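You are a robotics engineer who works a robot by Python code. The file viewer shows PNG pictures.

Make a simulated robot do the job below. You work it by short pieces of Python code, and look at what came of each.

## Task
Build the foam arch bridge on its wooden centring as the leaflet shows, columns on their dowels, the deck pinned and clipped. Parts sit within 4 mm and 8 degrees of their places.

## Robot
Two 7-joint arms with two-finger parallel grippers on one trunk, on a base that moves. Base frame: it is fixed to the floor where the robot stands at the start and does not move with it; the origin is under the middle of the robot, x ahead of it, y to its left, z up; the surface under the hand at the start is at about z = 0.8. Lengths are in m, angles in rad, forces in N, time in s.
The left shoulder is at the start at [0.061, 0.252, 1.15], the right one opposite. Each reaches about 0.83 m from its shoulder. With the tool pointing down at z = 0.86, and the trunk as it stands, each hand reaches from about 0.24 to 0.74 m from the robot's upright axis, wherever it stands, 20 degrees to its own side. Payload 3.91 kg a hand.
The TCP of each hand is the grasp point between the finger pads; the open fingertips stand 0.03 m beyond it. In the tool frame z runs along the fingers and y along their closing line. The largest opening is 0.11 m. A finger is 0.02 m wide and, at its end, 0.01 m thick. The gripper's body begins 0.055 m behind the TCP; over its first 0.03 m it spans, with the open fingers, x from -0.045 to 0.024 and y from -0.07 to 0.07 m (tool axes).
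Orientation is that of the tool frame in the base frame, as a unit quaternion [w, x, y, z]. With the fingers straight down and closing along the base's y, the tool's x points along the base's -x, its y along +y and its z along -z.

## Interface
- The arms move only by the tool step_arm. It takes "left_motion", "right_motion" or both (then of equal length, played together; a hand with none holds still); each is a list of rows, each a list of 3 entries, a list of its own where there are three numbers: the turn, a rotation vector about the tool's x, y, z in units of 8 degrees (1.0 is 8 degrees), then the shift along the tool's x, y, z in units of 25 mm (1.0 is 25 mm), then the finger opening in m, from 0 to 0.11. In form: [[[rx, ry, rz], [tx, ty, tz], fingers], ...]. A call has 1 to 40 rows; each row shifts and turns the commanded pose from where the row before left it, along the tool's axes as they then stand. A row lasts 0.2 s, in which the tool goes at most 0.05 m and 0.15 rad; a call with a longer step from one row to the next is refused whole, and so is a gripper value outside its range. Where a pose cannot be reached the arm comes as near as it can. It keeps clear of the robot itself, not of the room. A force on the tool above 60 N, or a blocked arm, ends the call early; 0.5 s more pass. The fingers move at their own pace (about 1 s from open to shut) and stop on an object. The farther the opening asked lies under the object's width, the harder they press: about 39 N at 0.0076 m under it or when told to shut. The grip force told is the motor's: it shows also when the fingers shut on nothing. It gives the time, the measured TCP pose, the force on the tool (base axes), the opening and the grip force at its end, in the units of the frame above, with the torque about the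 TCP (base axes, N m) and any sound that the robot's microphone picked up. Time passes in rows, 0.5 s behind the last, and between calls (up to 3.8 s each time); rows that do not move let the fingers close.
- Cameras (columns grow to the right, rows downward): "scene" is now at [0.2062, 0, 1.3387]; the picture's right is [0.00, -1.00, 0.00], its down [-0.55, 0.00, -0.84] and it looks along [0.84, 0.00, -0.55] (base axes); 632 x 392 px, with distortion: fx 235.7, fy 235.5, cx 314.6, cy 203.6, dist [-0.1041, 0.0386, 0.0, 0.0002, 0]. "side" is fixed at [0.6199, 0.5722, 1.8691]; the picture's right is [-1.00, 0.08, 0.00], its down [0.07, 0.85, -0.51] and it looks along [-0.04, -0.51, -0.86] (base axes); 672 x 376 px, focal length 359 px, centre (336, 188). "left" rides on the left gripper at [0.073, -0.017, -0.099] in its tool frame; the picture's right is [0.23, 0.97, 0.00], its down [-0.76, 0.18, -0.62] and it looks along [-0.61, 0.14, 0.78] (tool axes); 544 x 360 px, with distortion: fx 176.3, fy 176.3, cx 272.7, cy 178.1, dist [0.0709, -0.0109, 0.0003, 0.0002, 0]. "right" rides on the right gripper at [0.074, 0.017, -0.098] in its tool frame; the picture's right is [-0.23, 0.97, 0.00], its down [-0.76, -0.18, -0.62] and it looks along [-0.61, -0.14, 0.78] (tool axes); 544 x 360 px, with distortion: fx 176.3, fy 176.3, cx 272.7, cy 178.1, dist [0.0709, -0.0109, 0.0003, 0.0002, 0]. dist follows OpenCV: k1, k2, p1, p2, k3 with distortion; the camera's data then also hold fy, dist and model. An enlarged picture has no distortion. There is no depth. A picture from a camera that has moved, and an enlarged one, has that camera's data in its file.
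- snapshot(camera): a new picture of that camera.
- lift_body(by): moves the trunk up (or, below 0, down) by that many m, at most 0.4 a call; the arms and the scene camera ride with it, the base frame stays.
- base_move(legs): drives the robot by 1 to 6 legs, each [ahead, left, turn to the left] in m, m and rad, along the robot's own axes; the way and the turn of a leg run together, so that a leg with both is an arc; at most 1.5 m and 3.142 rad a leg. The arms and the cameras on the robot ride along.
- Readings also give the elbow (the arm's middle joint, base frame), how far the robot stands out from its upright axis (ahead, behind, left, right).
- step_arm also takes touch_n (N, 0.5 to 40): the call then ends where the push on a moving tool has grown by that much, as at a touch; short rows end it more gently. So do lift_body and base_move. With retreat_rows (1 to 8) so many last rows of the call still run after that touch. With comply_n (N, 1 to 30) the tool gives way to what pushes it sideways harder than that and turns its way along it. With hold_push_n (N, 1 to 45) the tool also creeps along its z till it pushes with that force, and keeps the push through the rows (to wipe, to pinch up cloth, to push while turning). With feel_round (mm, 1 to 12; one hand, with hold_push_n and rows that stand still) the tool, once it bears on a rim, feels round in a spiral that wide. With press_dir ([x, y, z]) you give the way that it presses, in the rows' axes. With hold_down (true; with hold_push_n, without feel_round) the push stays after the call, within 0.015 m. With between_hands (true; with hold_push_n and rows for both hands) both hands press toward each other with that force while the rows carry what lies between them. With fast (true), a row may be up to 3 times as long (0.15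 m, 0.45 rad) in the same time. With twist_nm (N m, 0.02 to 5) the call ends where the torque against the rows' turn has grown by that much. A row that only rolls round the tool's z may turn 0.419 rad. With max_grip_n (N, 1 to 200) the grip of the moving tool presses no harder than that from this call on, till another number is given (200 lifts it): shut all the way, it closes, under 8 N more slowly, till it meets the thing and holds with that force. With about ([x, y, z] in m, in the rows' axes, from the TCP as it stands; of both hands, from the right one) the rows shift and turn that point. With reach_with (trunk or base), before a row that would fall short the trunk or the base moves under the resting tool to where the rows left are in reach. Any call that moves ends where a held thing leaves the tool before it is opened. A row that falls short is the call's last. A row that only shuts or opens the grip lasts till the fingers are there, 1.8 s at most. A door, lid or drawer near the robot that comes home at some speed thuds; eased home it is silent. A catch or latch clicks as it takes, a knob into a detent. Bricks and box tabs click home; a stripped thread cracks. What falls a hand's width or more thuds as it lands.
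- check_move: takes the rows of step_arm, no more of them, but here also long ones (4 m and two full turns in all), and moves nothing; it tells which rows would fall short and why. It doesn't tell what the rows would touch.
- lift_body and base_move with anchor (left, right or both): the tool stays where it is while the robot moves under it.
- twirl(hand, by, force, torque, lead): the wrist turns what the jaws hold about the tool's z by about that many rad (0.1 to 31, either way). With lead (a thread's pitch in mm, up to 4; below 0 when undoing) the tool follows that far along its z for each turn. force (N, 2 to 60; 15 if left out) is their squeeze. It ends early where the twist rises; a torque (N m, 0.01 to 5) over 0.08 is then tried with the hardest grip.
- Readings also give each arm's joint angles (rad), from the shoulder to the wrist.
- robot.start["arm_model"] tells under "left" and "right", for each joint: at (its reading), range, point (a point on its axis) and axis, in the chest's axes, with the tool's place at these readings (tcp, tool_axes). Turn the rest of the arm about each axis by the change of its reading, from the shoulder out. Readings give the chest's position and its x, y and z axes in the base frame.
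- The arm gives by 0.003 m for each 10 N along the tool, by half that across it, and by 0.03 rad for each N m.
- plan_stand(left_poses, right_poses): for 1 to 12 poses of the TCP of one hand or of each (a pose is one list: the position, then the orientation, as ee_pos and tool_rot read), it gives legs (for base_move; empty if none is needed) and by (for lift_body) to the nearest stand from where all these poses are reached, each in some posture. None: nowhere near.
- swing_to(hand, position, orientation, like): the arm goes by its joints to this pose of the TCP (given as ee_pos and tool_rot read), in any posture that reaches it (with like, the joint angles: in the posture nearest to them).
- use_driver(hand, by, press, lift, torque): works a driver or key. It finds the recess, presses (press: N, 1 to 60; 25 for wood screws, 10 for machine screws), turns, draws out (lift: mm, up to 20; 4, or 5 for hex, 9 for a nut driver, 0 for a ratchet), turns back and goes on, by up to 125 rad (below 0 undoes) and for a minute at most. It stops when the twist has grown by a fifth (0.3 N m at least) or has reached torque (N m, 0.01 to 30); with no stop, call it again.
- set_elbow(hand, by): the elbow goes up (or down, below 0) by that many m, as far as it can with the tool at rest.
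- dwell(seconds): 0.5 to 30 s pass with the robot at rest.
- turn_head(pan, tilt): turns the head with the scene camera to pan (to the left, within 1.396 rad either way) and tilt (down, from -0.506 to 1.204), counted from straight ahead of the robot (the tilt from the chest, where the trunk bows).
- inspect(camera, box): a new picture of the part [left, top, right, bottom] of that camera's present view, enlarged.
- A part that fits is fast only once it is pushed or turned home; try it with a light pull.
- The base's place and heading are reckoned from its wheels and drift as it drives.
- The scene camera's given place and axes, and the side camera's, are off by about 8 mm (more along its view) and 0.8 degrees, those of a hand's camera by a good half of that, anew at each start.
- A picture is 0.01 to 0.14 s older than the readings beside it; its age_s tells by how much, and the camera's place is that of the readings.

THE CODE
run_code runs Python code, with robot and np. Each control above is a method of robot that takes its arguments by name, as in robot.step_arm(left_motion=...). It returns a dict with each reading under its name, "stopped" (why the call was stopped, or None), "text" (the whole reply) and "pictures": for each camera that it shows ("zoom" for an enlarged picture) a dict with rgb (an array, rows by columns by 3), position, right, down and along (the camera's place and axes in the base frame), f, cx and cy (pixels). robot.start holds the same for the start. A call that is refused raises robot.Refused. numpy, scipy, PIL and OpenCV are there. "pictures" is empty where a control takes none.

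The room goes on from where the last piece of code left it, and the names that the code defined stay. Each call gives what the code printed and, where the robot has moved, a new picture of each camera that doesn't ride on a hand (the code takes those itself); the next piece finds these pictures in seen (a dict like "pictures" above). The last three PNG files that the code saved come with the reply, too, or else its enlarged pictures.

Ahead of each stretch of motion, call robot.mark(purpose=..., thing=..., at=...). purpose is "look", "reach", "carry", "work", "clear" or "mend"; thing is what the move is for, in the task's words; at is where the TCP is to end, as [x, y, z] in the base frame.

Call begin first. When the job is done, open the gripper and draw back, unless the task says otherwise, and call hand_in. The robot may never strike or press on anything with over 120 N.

Request:
begin()

```text
The code runs in /workdir/runs/start0.
t: 0.0
left_ee_pos: [0.2818, 0.1008, 1.2029]
left_tool_rot: [0.0, -0.001, 1.0, 0.0]
left_ft_force: [1.0, 0.0, 0.7]
left_moment: [0.01, -0.01, 0.0]
left_opening: 0.1101
left_grip_force: 0.1
left_joint angles: [2.538, 0.531, -1.232, 2.136, 2.288, -1.785, 1.768]
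left_elbow: [0.3165, 0.3956, 1.3105]
right_ee_pos: [0.4041, -0.1567, 1.1935]
right_tool_rot: [0.0, 0.0, 1.0, 0.0]
right_ft_force: [0.3, -0.2, 0.1]
right_moment: [0.01, 0.0, 0.01]
right_opening: 0.11
right_grip_force: 0.0
right_joint angles: [2.3, 0.609, -1.173, 1.881, -1.141, 2.011, -1.726]
right_elbow: [0.3368, -0.4207, 1.2428]
trunk travel left (down, up): [-0.412, 0.102]
robot x, y, heading: [0.0021, 0.002, -0.001]
stands out: [0.451, 0.286, 0.466, 0.492]
chest position: [0.042, -0.0, 1.1584]
chest axes: [[0.9022, 0.0, -0.4314], [0.0, 1.0, 0.0], [0.4314, 0.0, 0.9022]]
head pan, tilt: [0.0, 0.578]
at 0 s; pictures: scene, side
```

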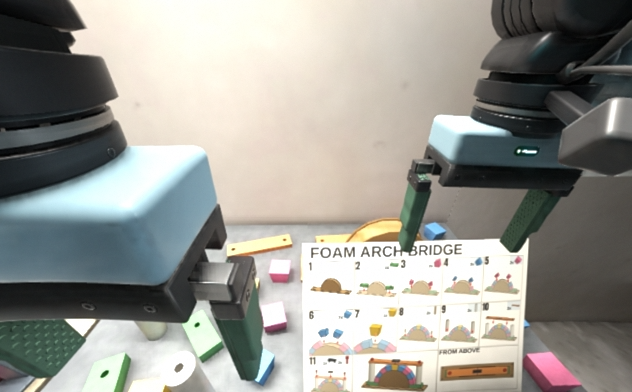

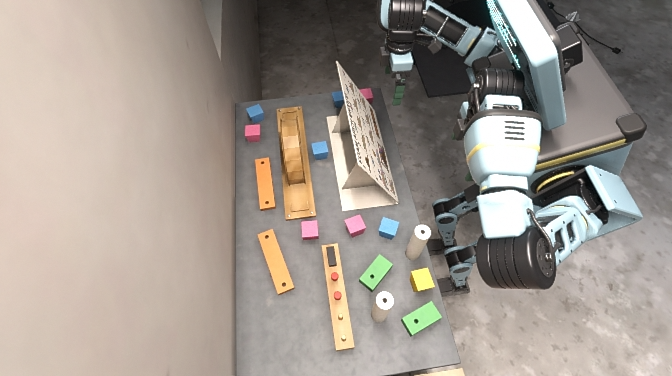

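```python
from PIL import Image
import json
def save(p,name):
    Image.fromarray(p['rgb']).save(name)
r=robot.inspect(camera='scene',box=[295,235,535,392]); save(r['pictures']['zoom'],'a.png'); print(r['text']); print(r['pictures']['zoom']['rgb'].shape)
r=robot.inspect(camera='side',box=[225,50,475,376]); save(r['pictures']['zoom'],'b.png')
print(robot.start.keys()); print(robot.start['arm_model'])
```

```text
2.29 times; it has an f, cx and cy of its own
(389, 632, 3)
dict_keys(['stopped', 'text', 't', 'left_ee_pos', 'left_tool_rot', 'left_ft_force', 'left_moment', 'left_opening', 'left_grip_force', 'left_joint angles', 'left_elbow', 'right_ee_pos', 'right_tool_rot', 'right_ft_force', 'right_moment', 'right_opening', 'right_grip_force', 'right_joint angles', 'right_elbow', 'trunk travel left (down, up)', 'robot x, y, heading', 'stands out', 'chest position', 'chest axes', 'head pan, tilt', 'pictures', 'arm_model'])
{'left': {'at': [2.53701, 0.53041, -1.23255, 2.13593, 2.28882, -1.78495, 1.76784], 'range': [[-1.15192, 2.96706], [-0.40143, 2.56563], [-2.56563, 2.56563], [0.03491, 2.51327], [-2.86234, 2.86234], [-2.00713, 2.00713], [-3.00197, 3.00197]], 'point': [[0.02, 0.182, 0.0], [0.02, 0.252, 0.0], [0.069, 0.3025, 0.0709], [0.1831, 0.3959, 0.2536], [0.1696, 0.3015, 0.2918], [0.1144, 0.1013, 0.315], [0.1382, 0.1013, 0.2654]], 'axis': [[0.0, -1.0, 0.0], [-0.8227, 0.0, 0.5685], [-0.4904, -0.5059, -0.7097], [0.8715, -0.2863, -0.3981], [0.2641, 0.9581, -0.1108], [-0.8845, 0.1948, -0.4239], [-0.432, 0.0015, 0.9019]], 'slides': [False, False, False, False, False, False, False], 'tcp': [0.1965, 0.1011, 0.1436], 'tool_axes': [[-0.9019, -0.001, -0.432], [-0.0002, 1.0, -0.0017], [0.432, -0.0015, -0.9019]]}, 'right': {'at': [2.30034, 0.60982, -1.17251, 1.88059, -1.14127, 2.00992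, -1.72526], 'range': [[-1.15192, 2.96706], [-0.40143, 2.56563], [-2.56563, 2.56563], [0.03491, 2.51327], [-2.86234, 2.86234], [-2.00713, 2.00713], [-3.00197, 3.00197]], 'point': [[0.02, -0.182, 0.0], [0.02, -0.252, 0.0], [0.081, -0.3092, 0.0546], [0.2274, -0.4199, 0.2011], [0.2405, -0.3414, 0.2662], [0.2284, -0.1546, 0.3589], [0.2521, -0.1546, 0.3093]], 'axis': [[0.0, -1.0, 0.0], [0.6665, 0.0, -0.7455], [0.6112, -0.5726, 0.5464], [-0.7799, -0.3179, 0.5391], [-0.0578, 0.8943, 0.4438], [-0.8914, 0.1539, -0.4263], [0.4314, 0.0001, -0.9021]], 'slides': [False, False, False, False, False, False, False], 'tcp': [0.3104, -0.1546, 0.1875], 'tool_axes': [[-0.9021, 0.0001, -0.4314], [0.0, 1.0, 0.0001], [0.4314, 0.0001, -0.9021]]}}
at 0 s; pictures: a.png, b.png
```

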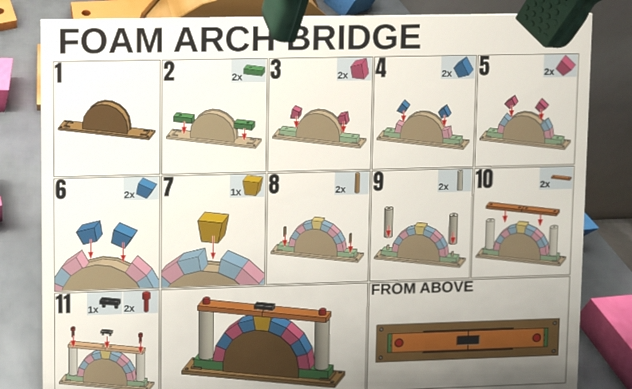

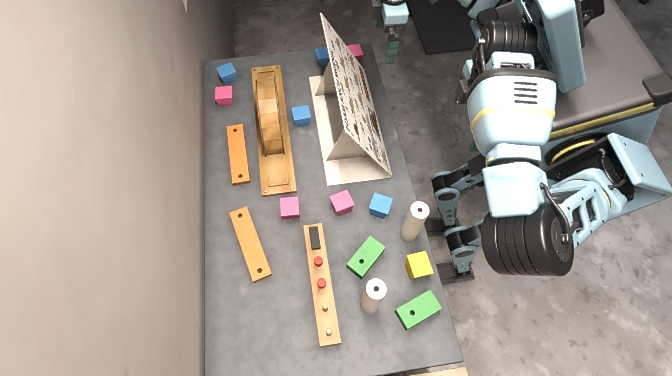

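```python
def Z(cam,box,name):
    r=robot.inspect(camera=cam,box=box); p=r['pictures']['zoom']; 
    im=Image.fromarray(p['rgb']); im=im.resize((im.width*2,im.height*2),Image.BICUBIC); im.save(name); return p
Z('scene',[300,255,420,330],'a.png');Z('scene',[400,250,525,325],'b.png');Z('scene',[300,310,430,392],'c.png')
```

```text
at 0 s; pictures: a.png, b.png, c.png
```

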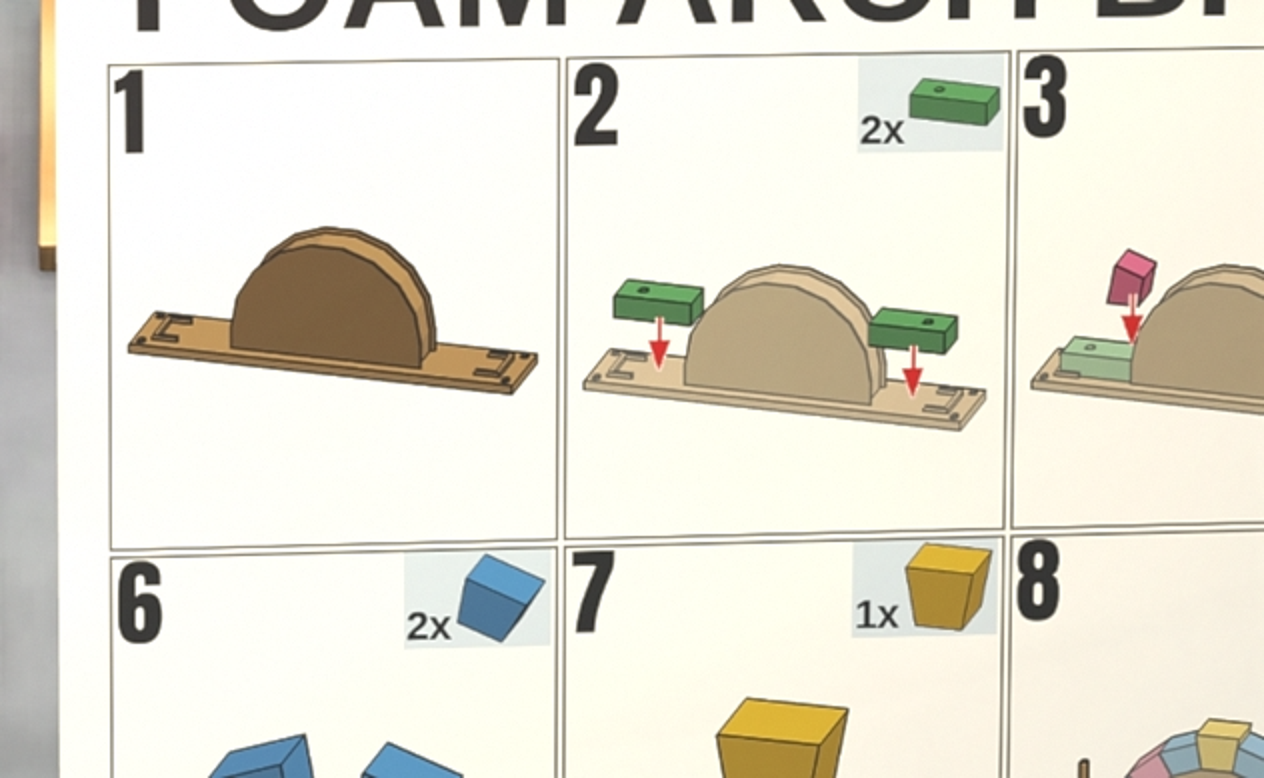

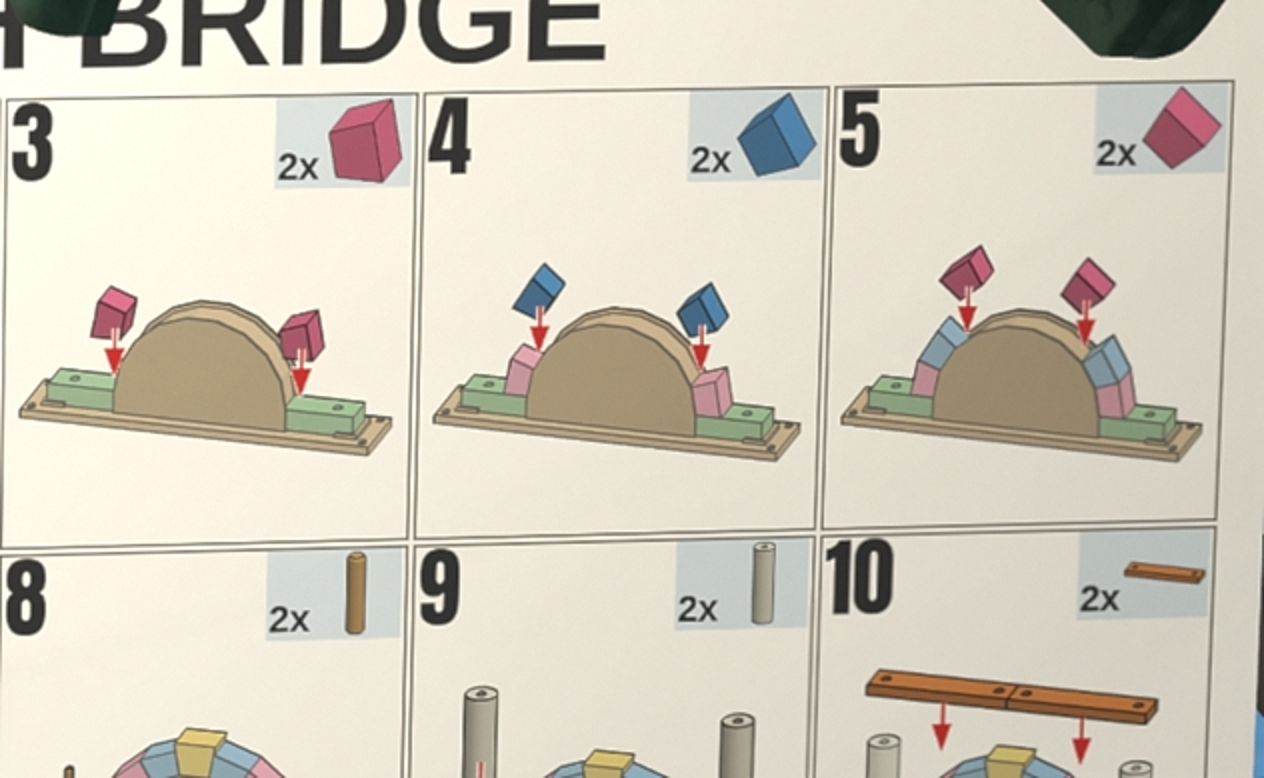

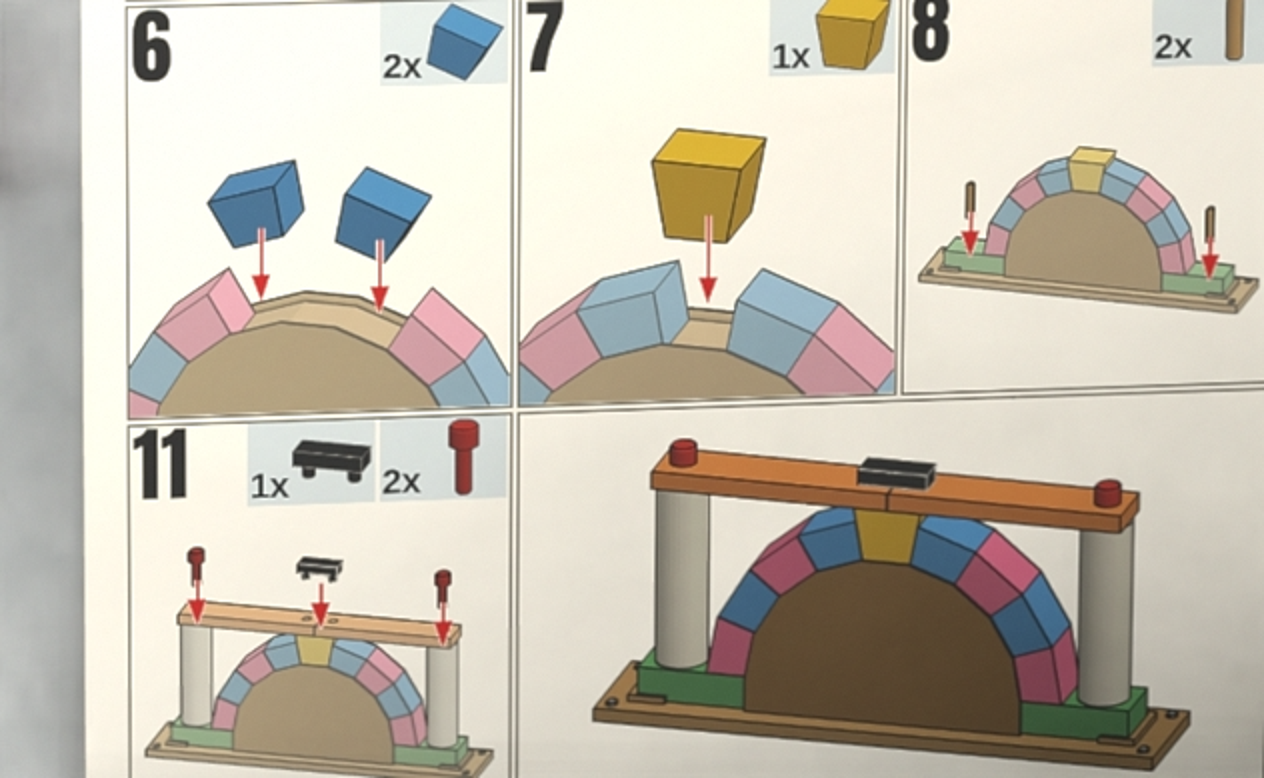

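```python
Z('scene',[400,305,525,392],'a.png');Z('side',[235,95,345,165],'b.png');Z('side',[235,155,345,225],'c.png')
```

```text
at 0 s; pictures: a.png, b.png, c.png
```

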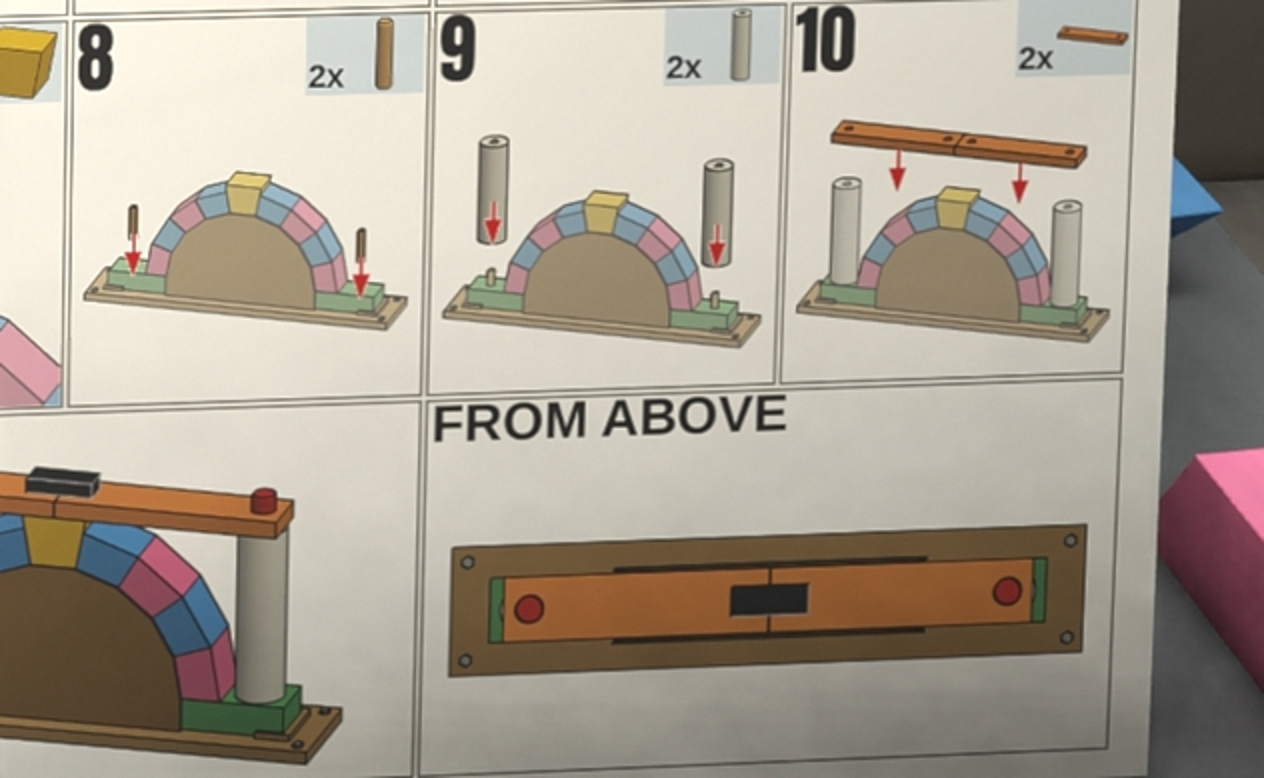

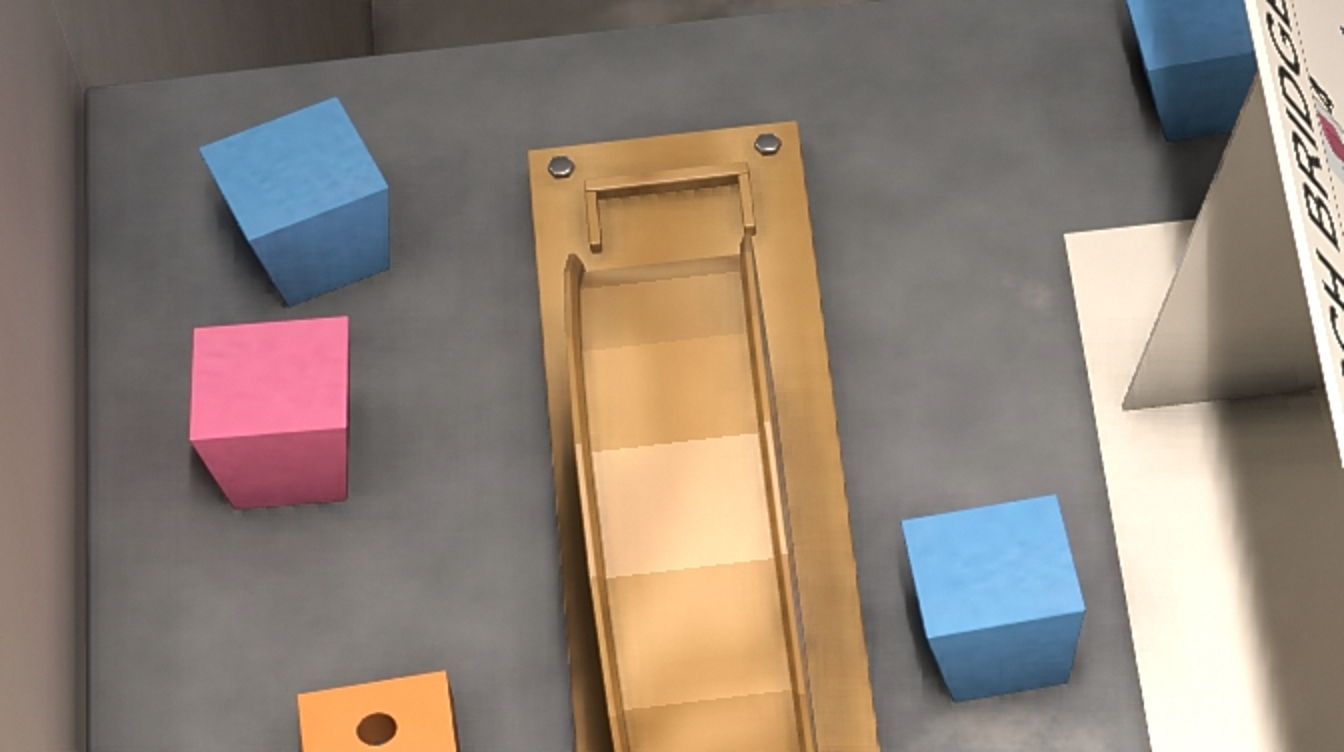

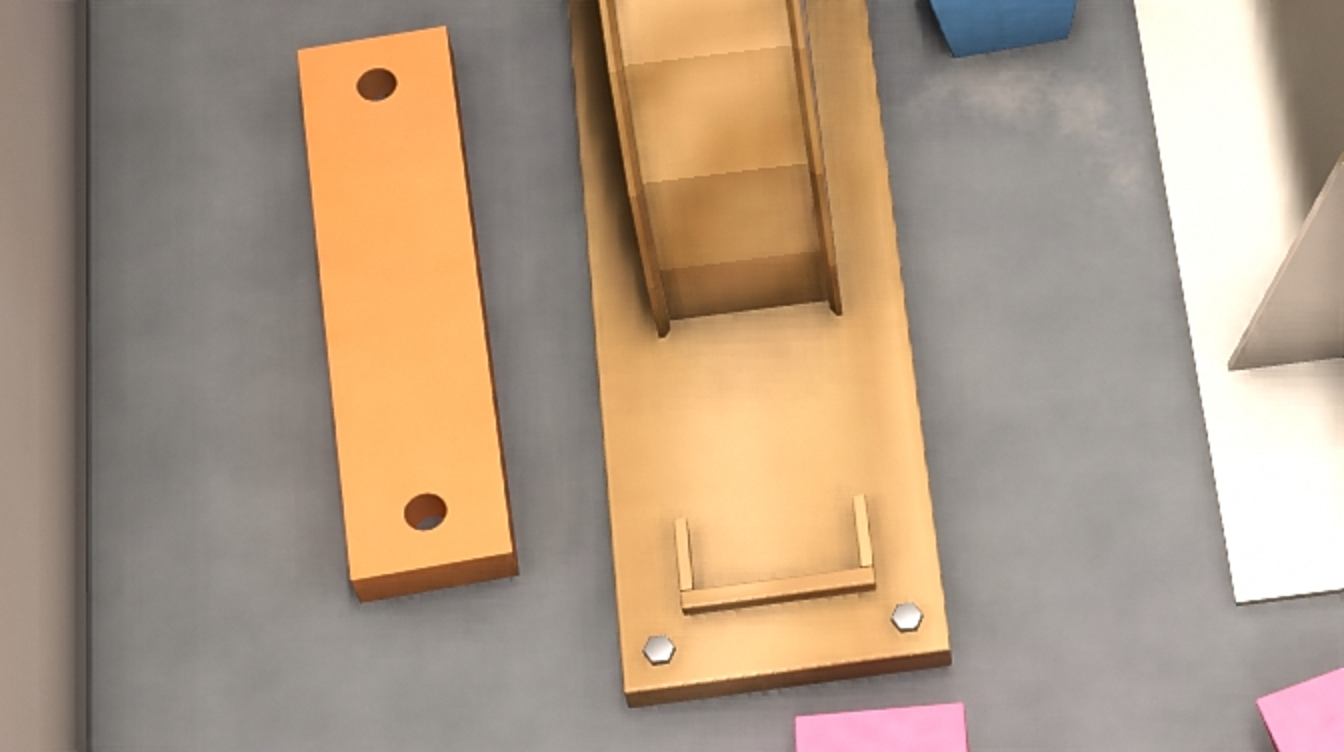

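```python
Z('side',[330,205,450,285],'a.png');Z('side',[320,270,450,355],'b.png');Z('side',[245,205,365,305],'c.png')
```

```text
at 0 s; pictures: a.png, b.png, c.png
```

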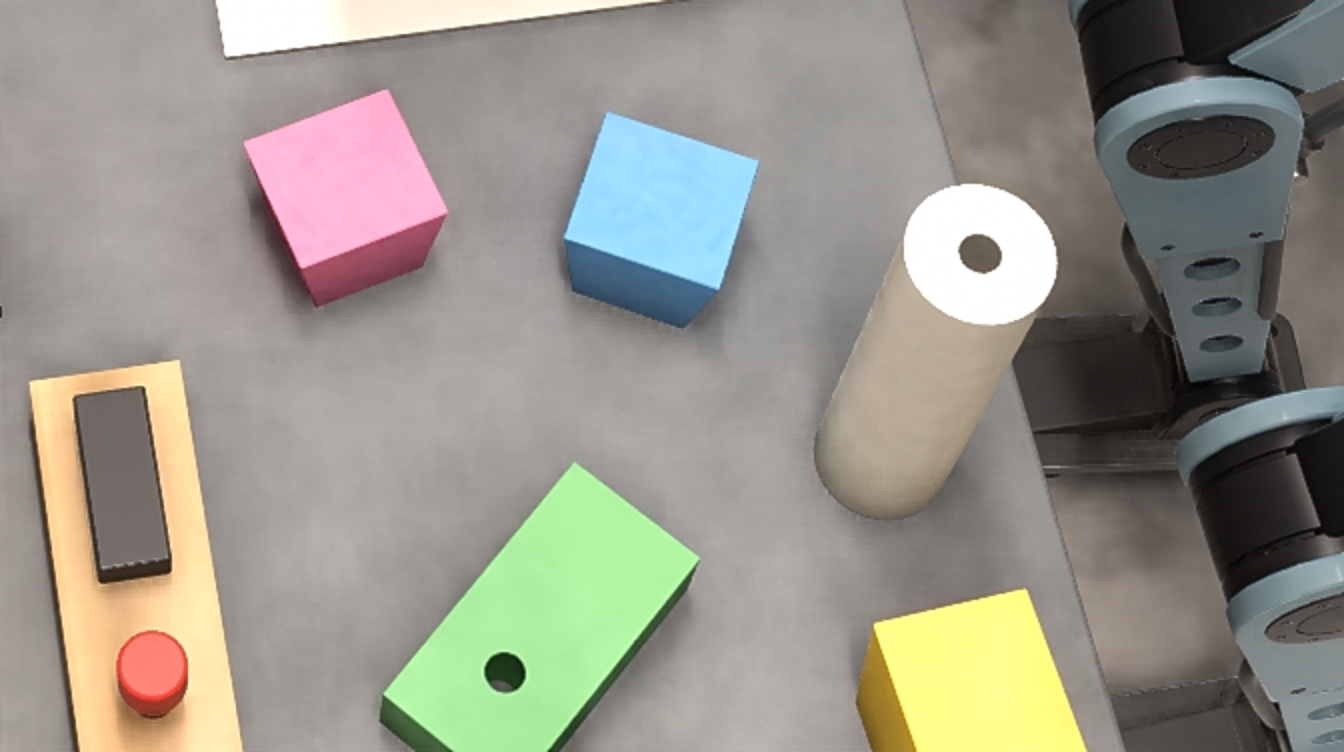

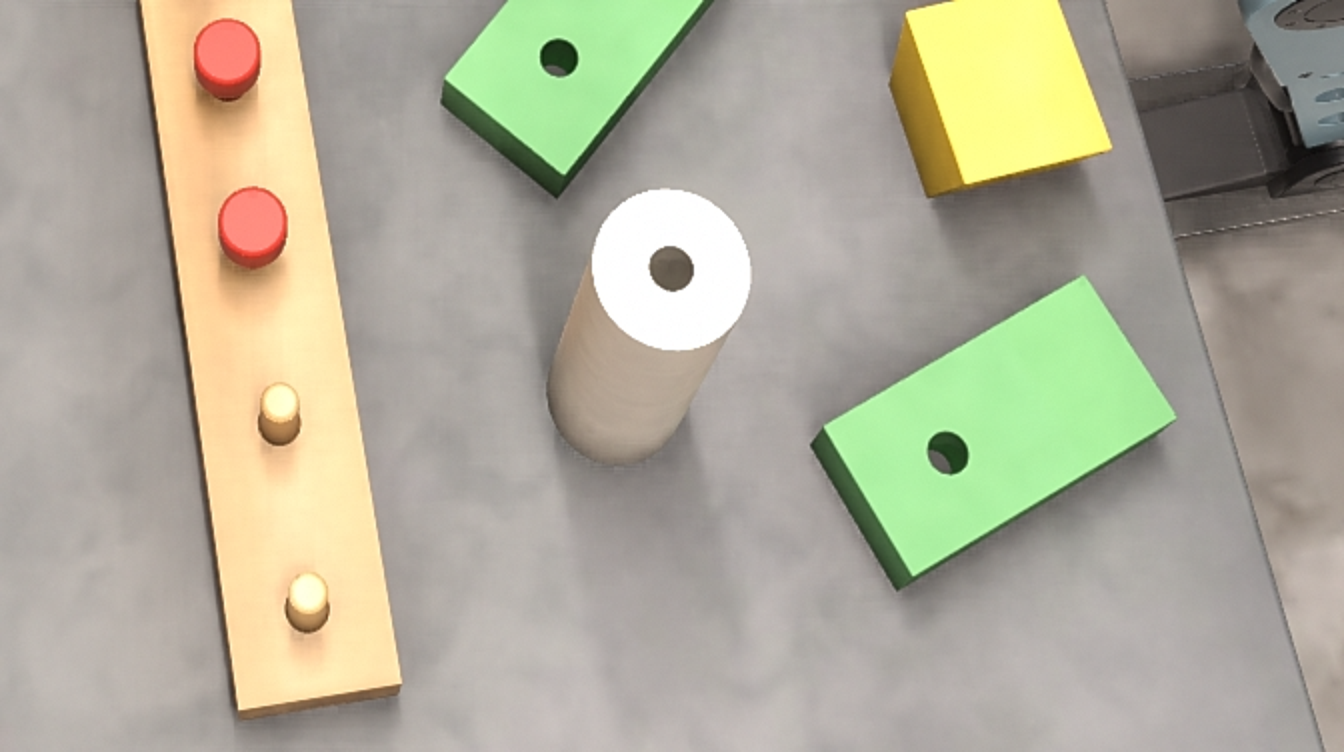

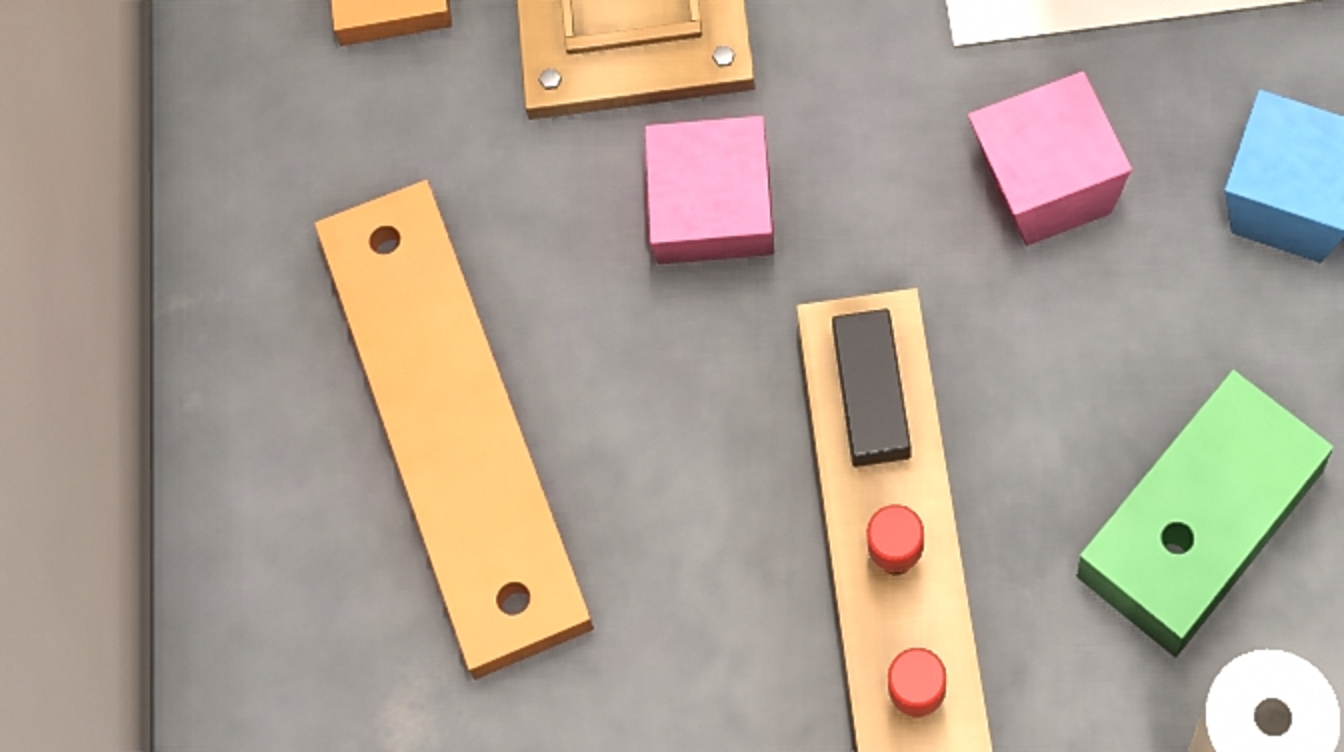

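```python
p=Z('side',[320,75,410,135],'a.png')
print({k:v for k,v in p.items() if k!='rgb'})
for c in ['scene','side']:
    print({k:v for k,v in robot.start['pictures'][c].items() if k!='rgb'})
for c,n in [('left','b.png'),('right','c.png')]:
    r=robot.snapshot(camera=c); p=r['pictures'][c]; print({k:v for k,v in p.items() if k!='rgb'})
    im=Image.fromarray(p['rgb']); im.resize((im.width*2,im.height*2),Image.BICUBIC).save(n)
import time
```

```text
{'position': array([0.6199, 0.5722, 1.8691]), 'right': array([-0.9965,  0.0831,  0.    ]), 'down': array([ 0.0713,  0.8544, -0.5147]), 'along': array([-0.0428, -0.513 , -0.8573]), 'f': 2249.0, 'cx': 154.3, 'cy': 708.1, 'age_s': 0.05}
{'position': array([0.2062, 0.    , 1.3387]), 'right': array([ 0., -1.,  0.]), 'down': array([-0.5463,  0.    , -0.8376]), 'along': array([ 0.8376,  0.    , -0.5463]), 'f': 235.7, 'cx': 314.6, 'cy': 203.6, 'fy': 235.5, 'dist': array([-0.1041,  0.0386,  0.    ,  0.0002,  0.    ]), 'model': 'radial', 'age_s': 0.023}
{'position': array([0.6199, 0.5722, 1.8691]), 'right': array([-0.9965,  0.0831,  0.    ]), 'down': array([ 0.0713,  0.8544, -0.5147]), 'along': array([-0.0428, -0.513 , -0.8573]), 'f': 358.9, 'cx': 336.0, 'cy': 188.0, 'age_s': 0.05}
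{'position': array([0.2076, 0.0838, 1.3011]), 'right': array([-0.2292,  0.9734, -0.0012]), 'down': array([0.76  , 0.1797, 0.6245]), 'along': array([ 0.6081,  0.1422, -0.781 ]), 'f': 176.3, 'cx': 272.7, 'cy': 178.1, 'fy': 176.3, 'dist': array([ 0.0709, -0.0109,  0.0003,  0.0002,  0.    ]), 'model': 'radial', 'age_s': 0.044}
{'position': array([ 0.329 , -0.1386,  1.2902]), 'right': array([2.275e-01, 9.738e-01, 3.000e-04]), 'down': array([ 0.7619, -0.1782,  0.6227]), 'along': array([ 0.6064, -0.1415, -0.7824]), 'f': 176.3, 'cx': 272.7, 'cy': 178.1, 'fy': 176.3, 'dist': array([ 0.0709, -0.0109,  0.0003,  0.0002,  0.    ]), 'model': 'radial', 'age_s': 0.023}
at 0 s; pictures: a.png, b.png, c.png
```

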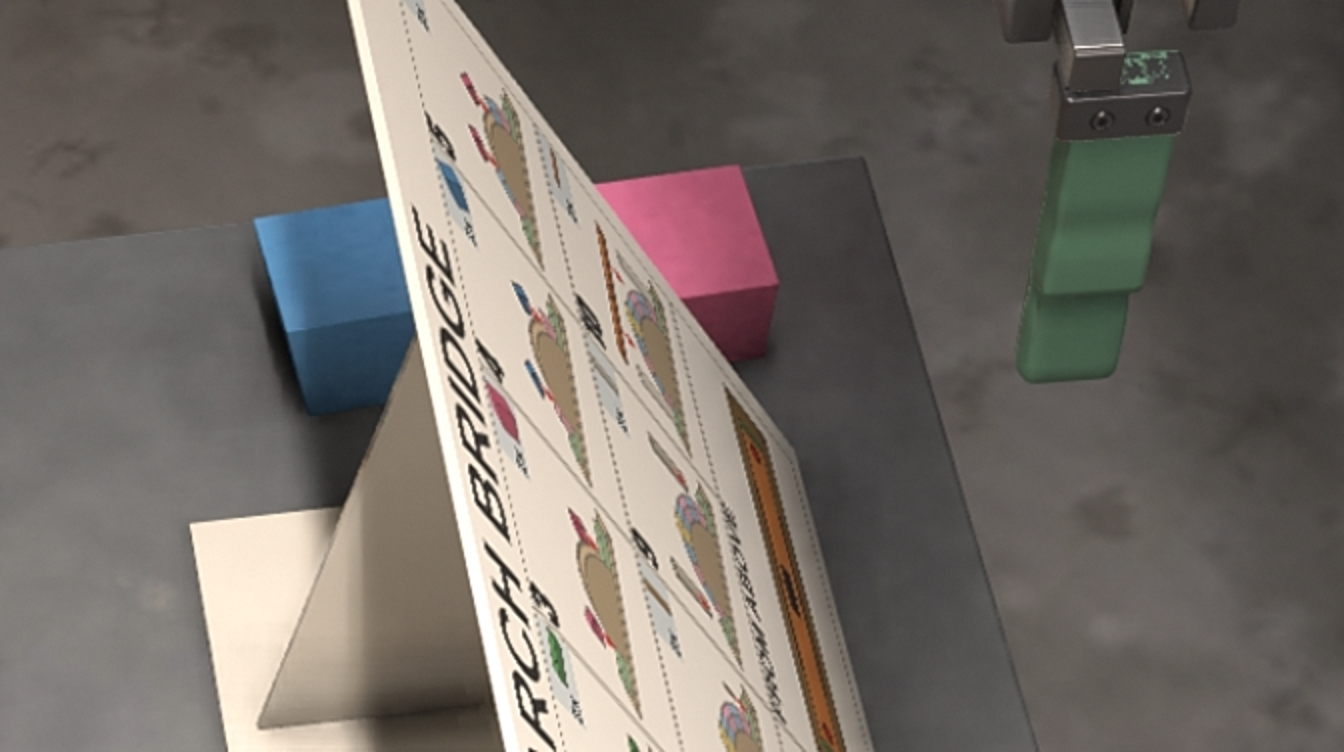

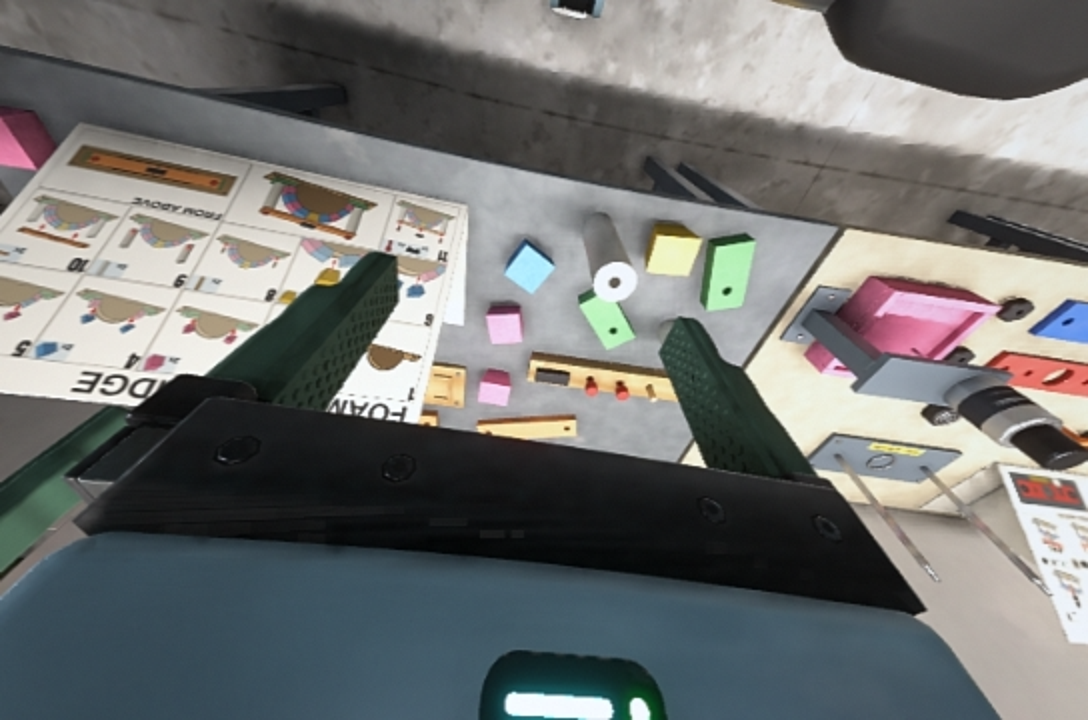

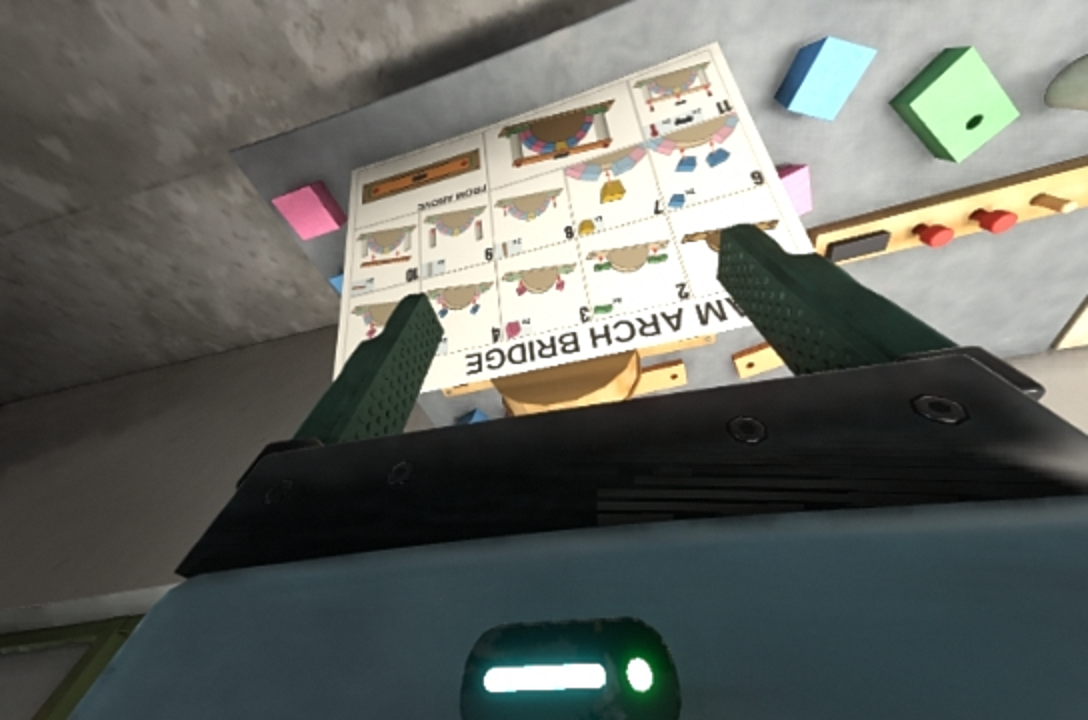

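```python
import cv2, pickle, os
from scipy.spatial.transform import Rotation as Rot
from scipy.optimize import least_squares
from PIL import ImageDraw
np.set_printoptions(precision=4,suppress=True,linewidth=160)
def camR(p):
    R=np.array([p['right'],p['down'],p['along']],float).T
    u,s,vt=np.linalg.svd(R); return u@vt
def Kd(p):
    K=np.array([[p['f'],0,p['cx']],[0,p.get('fy',p['f']),p['cy']],[0,0,1.]])
    d=np.array(p.get('dist',np.zeros(5)),float)
    return K,d
def ray(p,uv):
    K,d=Kd(p)
    n=cv2.undistortPointsIter(np.array(uv,float).reshape(-1,1,2),K,d,None,None,(cv2.TERM_CRITERIA_COUNT|cv2.TERM_CRITERIA_EPS,100,1e-10)).reshape(-1,2)
    v=np.c_[n,np.ones(len(n))]@camR(p).T
    return v/np.linalg.norm(v,axis=1,keepdims=True)
def onz(p,uv,z):
    v=ray(p,uv); o=np.array(p['position']); t=(z-o[2])/v[:,2]
    return o+v*t[:,None]
def proj(p,X):
    X=np.array(X,float).reshape(-1,3); K,d=Kd(p)
    c=(X-np.array(p['position']))@camR(p)
    x=c[:,0]/c[:,2]; y=c[:,1]/c[:,2]; r2=x*x+y*y
    k=1+d[0]*r2+d[1]*r2*r2+d[4]*r2**3
    xd=x*k+2*d[2]*x*y+d[3]*(r2+2*x*x); yd=y*k+d[2]*(r2+2*y*y)+2*d[3]*x*y
    return np.c_[K[0,0]*xd+K[0,2],K[1,1]*yd+K[1,2]]
def tri(obs):
    A=np.zeros((3,3));b=np.zeros(3)
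    for p,uv in obs:
        v=ray(p,uv)[0];M=np.eye(3)-np.outer(v,v);A+=M;b+=M@np.array(p['position'])
    X=np.linalg.solve(A,b)
    return X,[float(np.linalg.norm(np.cross(X-np.array(p['position']),ray(p,uv)[0]))) for p,uv in obs]
S0=robot.start['pictures']['side']; C0=robot.start['pictures']['scene']
L0=robot.snapshot(camera='left')['pictures']['left'];R0=robot.snapshot(camera='right')['pictures']['right']
print('leaflet TL',tri([(S0,[358,163]),(C0,[302,243])]))
print('leaflet TR',tri([(S0,[336,62]),(C0,[528,238])]))
for n,uv,z in [('tableFR',[236,104],.8),('tableNR',[383,88],.8),('tableNL',[459,366],.8),('base',[277,109],.81),('base',[301,107],.81),('base',[315,215],.81),('base',[286,218],.81),
 ('leafbase',[327,117],.8),('leafbase',[342,211],.8),('leafbase',[398,202],.8),('leafb',[377,111],.8),
 ('blue1',[255,112],.845),('pink1',[252,131],.845),('blue2',[319,148],.845),('pink2',[310,229],.845),('pink3',[355,224],.845),('blue3',[389,227],.845),('blue4',[337,97],.845),('pink4',[366,94],.845),
 ('key',[422,279],.85),('g1',[376,272],.83),('g2',[422,318],.83),('col1',[422,233],.96),('col2',[385,300],.96),('d1',[264,183],.815),('d2',[275,261],.815),('clip',[332,256],.82),('dow',[344,338],.83)]:
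    print(n,onz(S0,uv,z)[0])
```

```text
leaflet TL (array([0.5112, 0.0187, 1.0615]), [0.0040711030684252, 0.004071103068425248])
leaflet TR (array([ 0.5367, -0.4242,  1.0407]), [0.0007960059633160422, 0.000796005963315563])
tableFR [ 0.9365 -0.4958  0.8   ]
tableNR [ 0.3307 -0.5362  0.8   ]
tableNL [0.2846 0.5138 0.8   ]
base [ 0.7699 -0.4451  0.81  ]
base [ 0.6746 -0.4479  0.81  ]
base [0.6446 0.0361 0.81  ]
base [0.7399 0.0392 0.81  ]
leafbase [ 0.5748 -0.3958  0.8   ]
leafbase [0.554  0.0237 0.8   ]
leafbase [0.3614 0.0053 0.8   ]
leafb [ 0.3738 -0.4108  0.8   ]
blue1 [ 0.8485 -0.4031  0.845 ]
pink1 [ 0.8564 -0.31    0.845 ]
blue2 [ 0.6154 -0.2114  0.845 ]
pink2 [0.6619 0.1012 0.845 ]
pink3 [0.5203 0.0958 0.845 ]
blue3 [0.4156 0.1149 0.845 ]
blue4 [ 0.5302 -0.4555  0.845 ]
pink4 [ 0.4147 -0.4622  0.845 ]
key [0.3481 0.287  0.85  ]
g1 [0.4741 0.2494 0.83  ]
g2 [0.3653 0.3895 0.83  ]
col1 [0.351  0.1916 0.96  ]
col2 [0.48   0.3623 0.96  ]
d1 [ 0.8135 -0.0992  0.815 ]
d2 [0.7745 0.1851 0.815 ]
clip [0.5999 0.1854 0.82  ]
dow [0.5858 0.423  0.83  ]
at 0 s; pictures: none, as the robot has not moved
```

```python
Z('side',[400,130,672,330],'a.png');Z('side',[370,0,660,170],'b.png')
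p=robot.snapshot(camera='side')['pictures']['side']
im=Image.fromarray(p['rgb']).resize((1344,752),Image.BICUBIC);d=ImageDraw.Draw(im)
st=robot.start
for X in [st['left_ee_pos'],st['right_ee_pos'],st['left_elbow'],st['right_elbow'],st['chest position'],[0,0,0],[0.3,0,0],[0,0.3,0],[0.2062,0,1.3387]]:
    u=proj(p,X)[0]*2; d.ellipse([u[0]-4,u[1]-4,u[0]+4,u[1]+4],outline='red',width=2); d.text((u[0]+5,u[1]),str(np.round(X,2)),fill='yellow')
im.save('c.png')
```

```text
at 0 s; pictures: a.png, b.png, c.png
```

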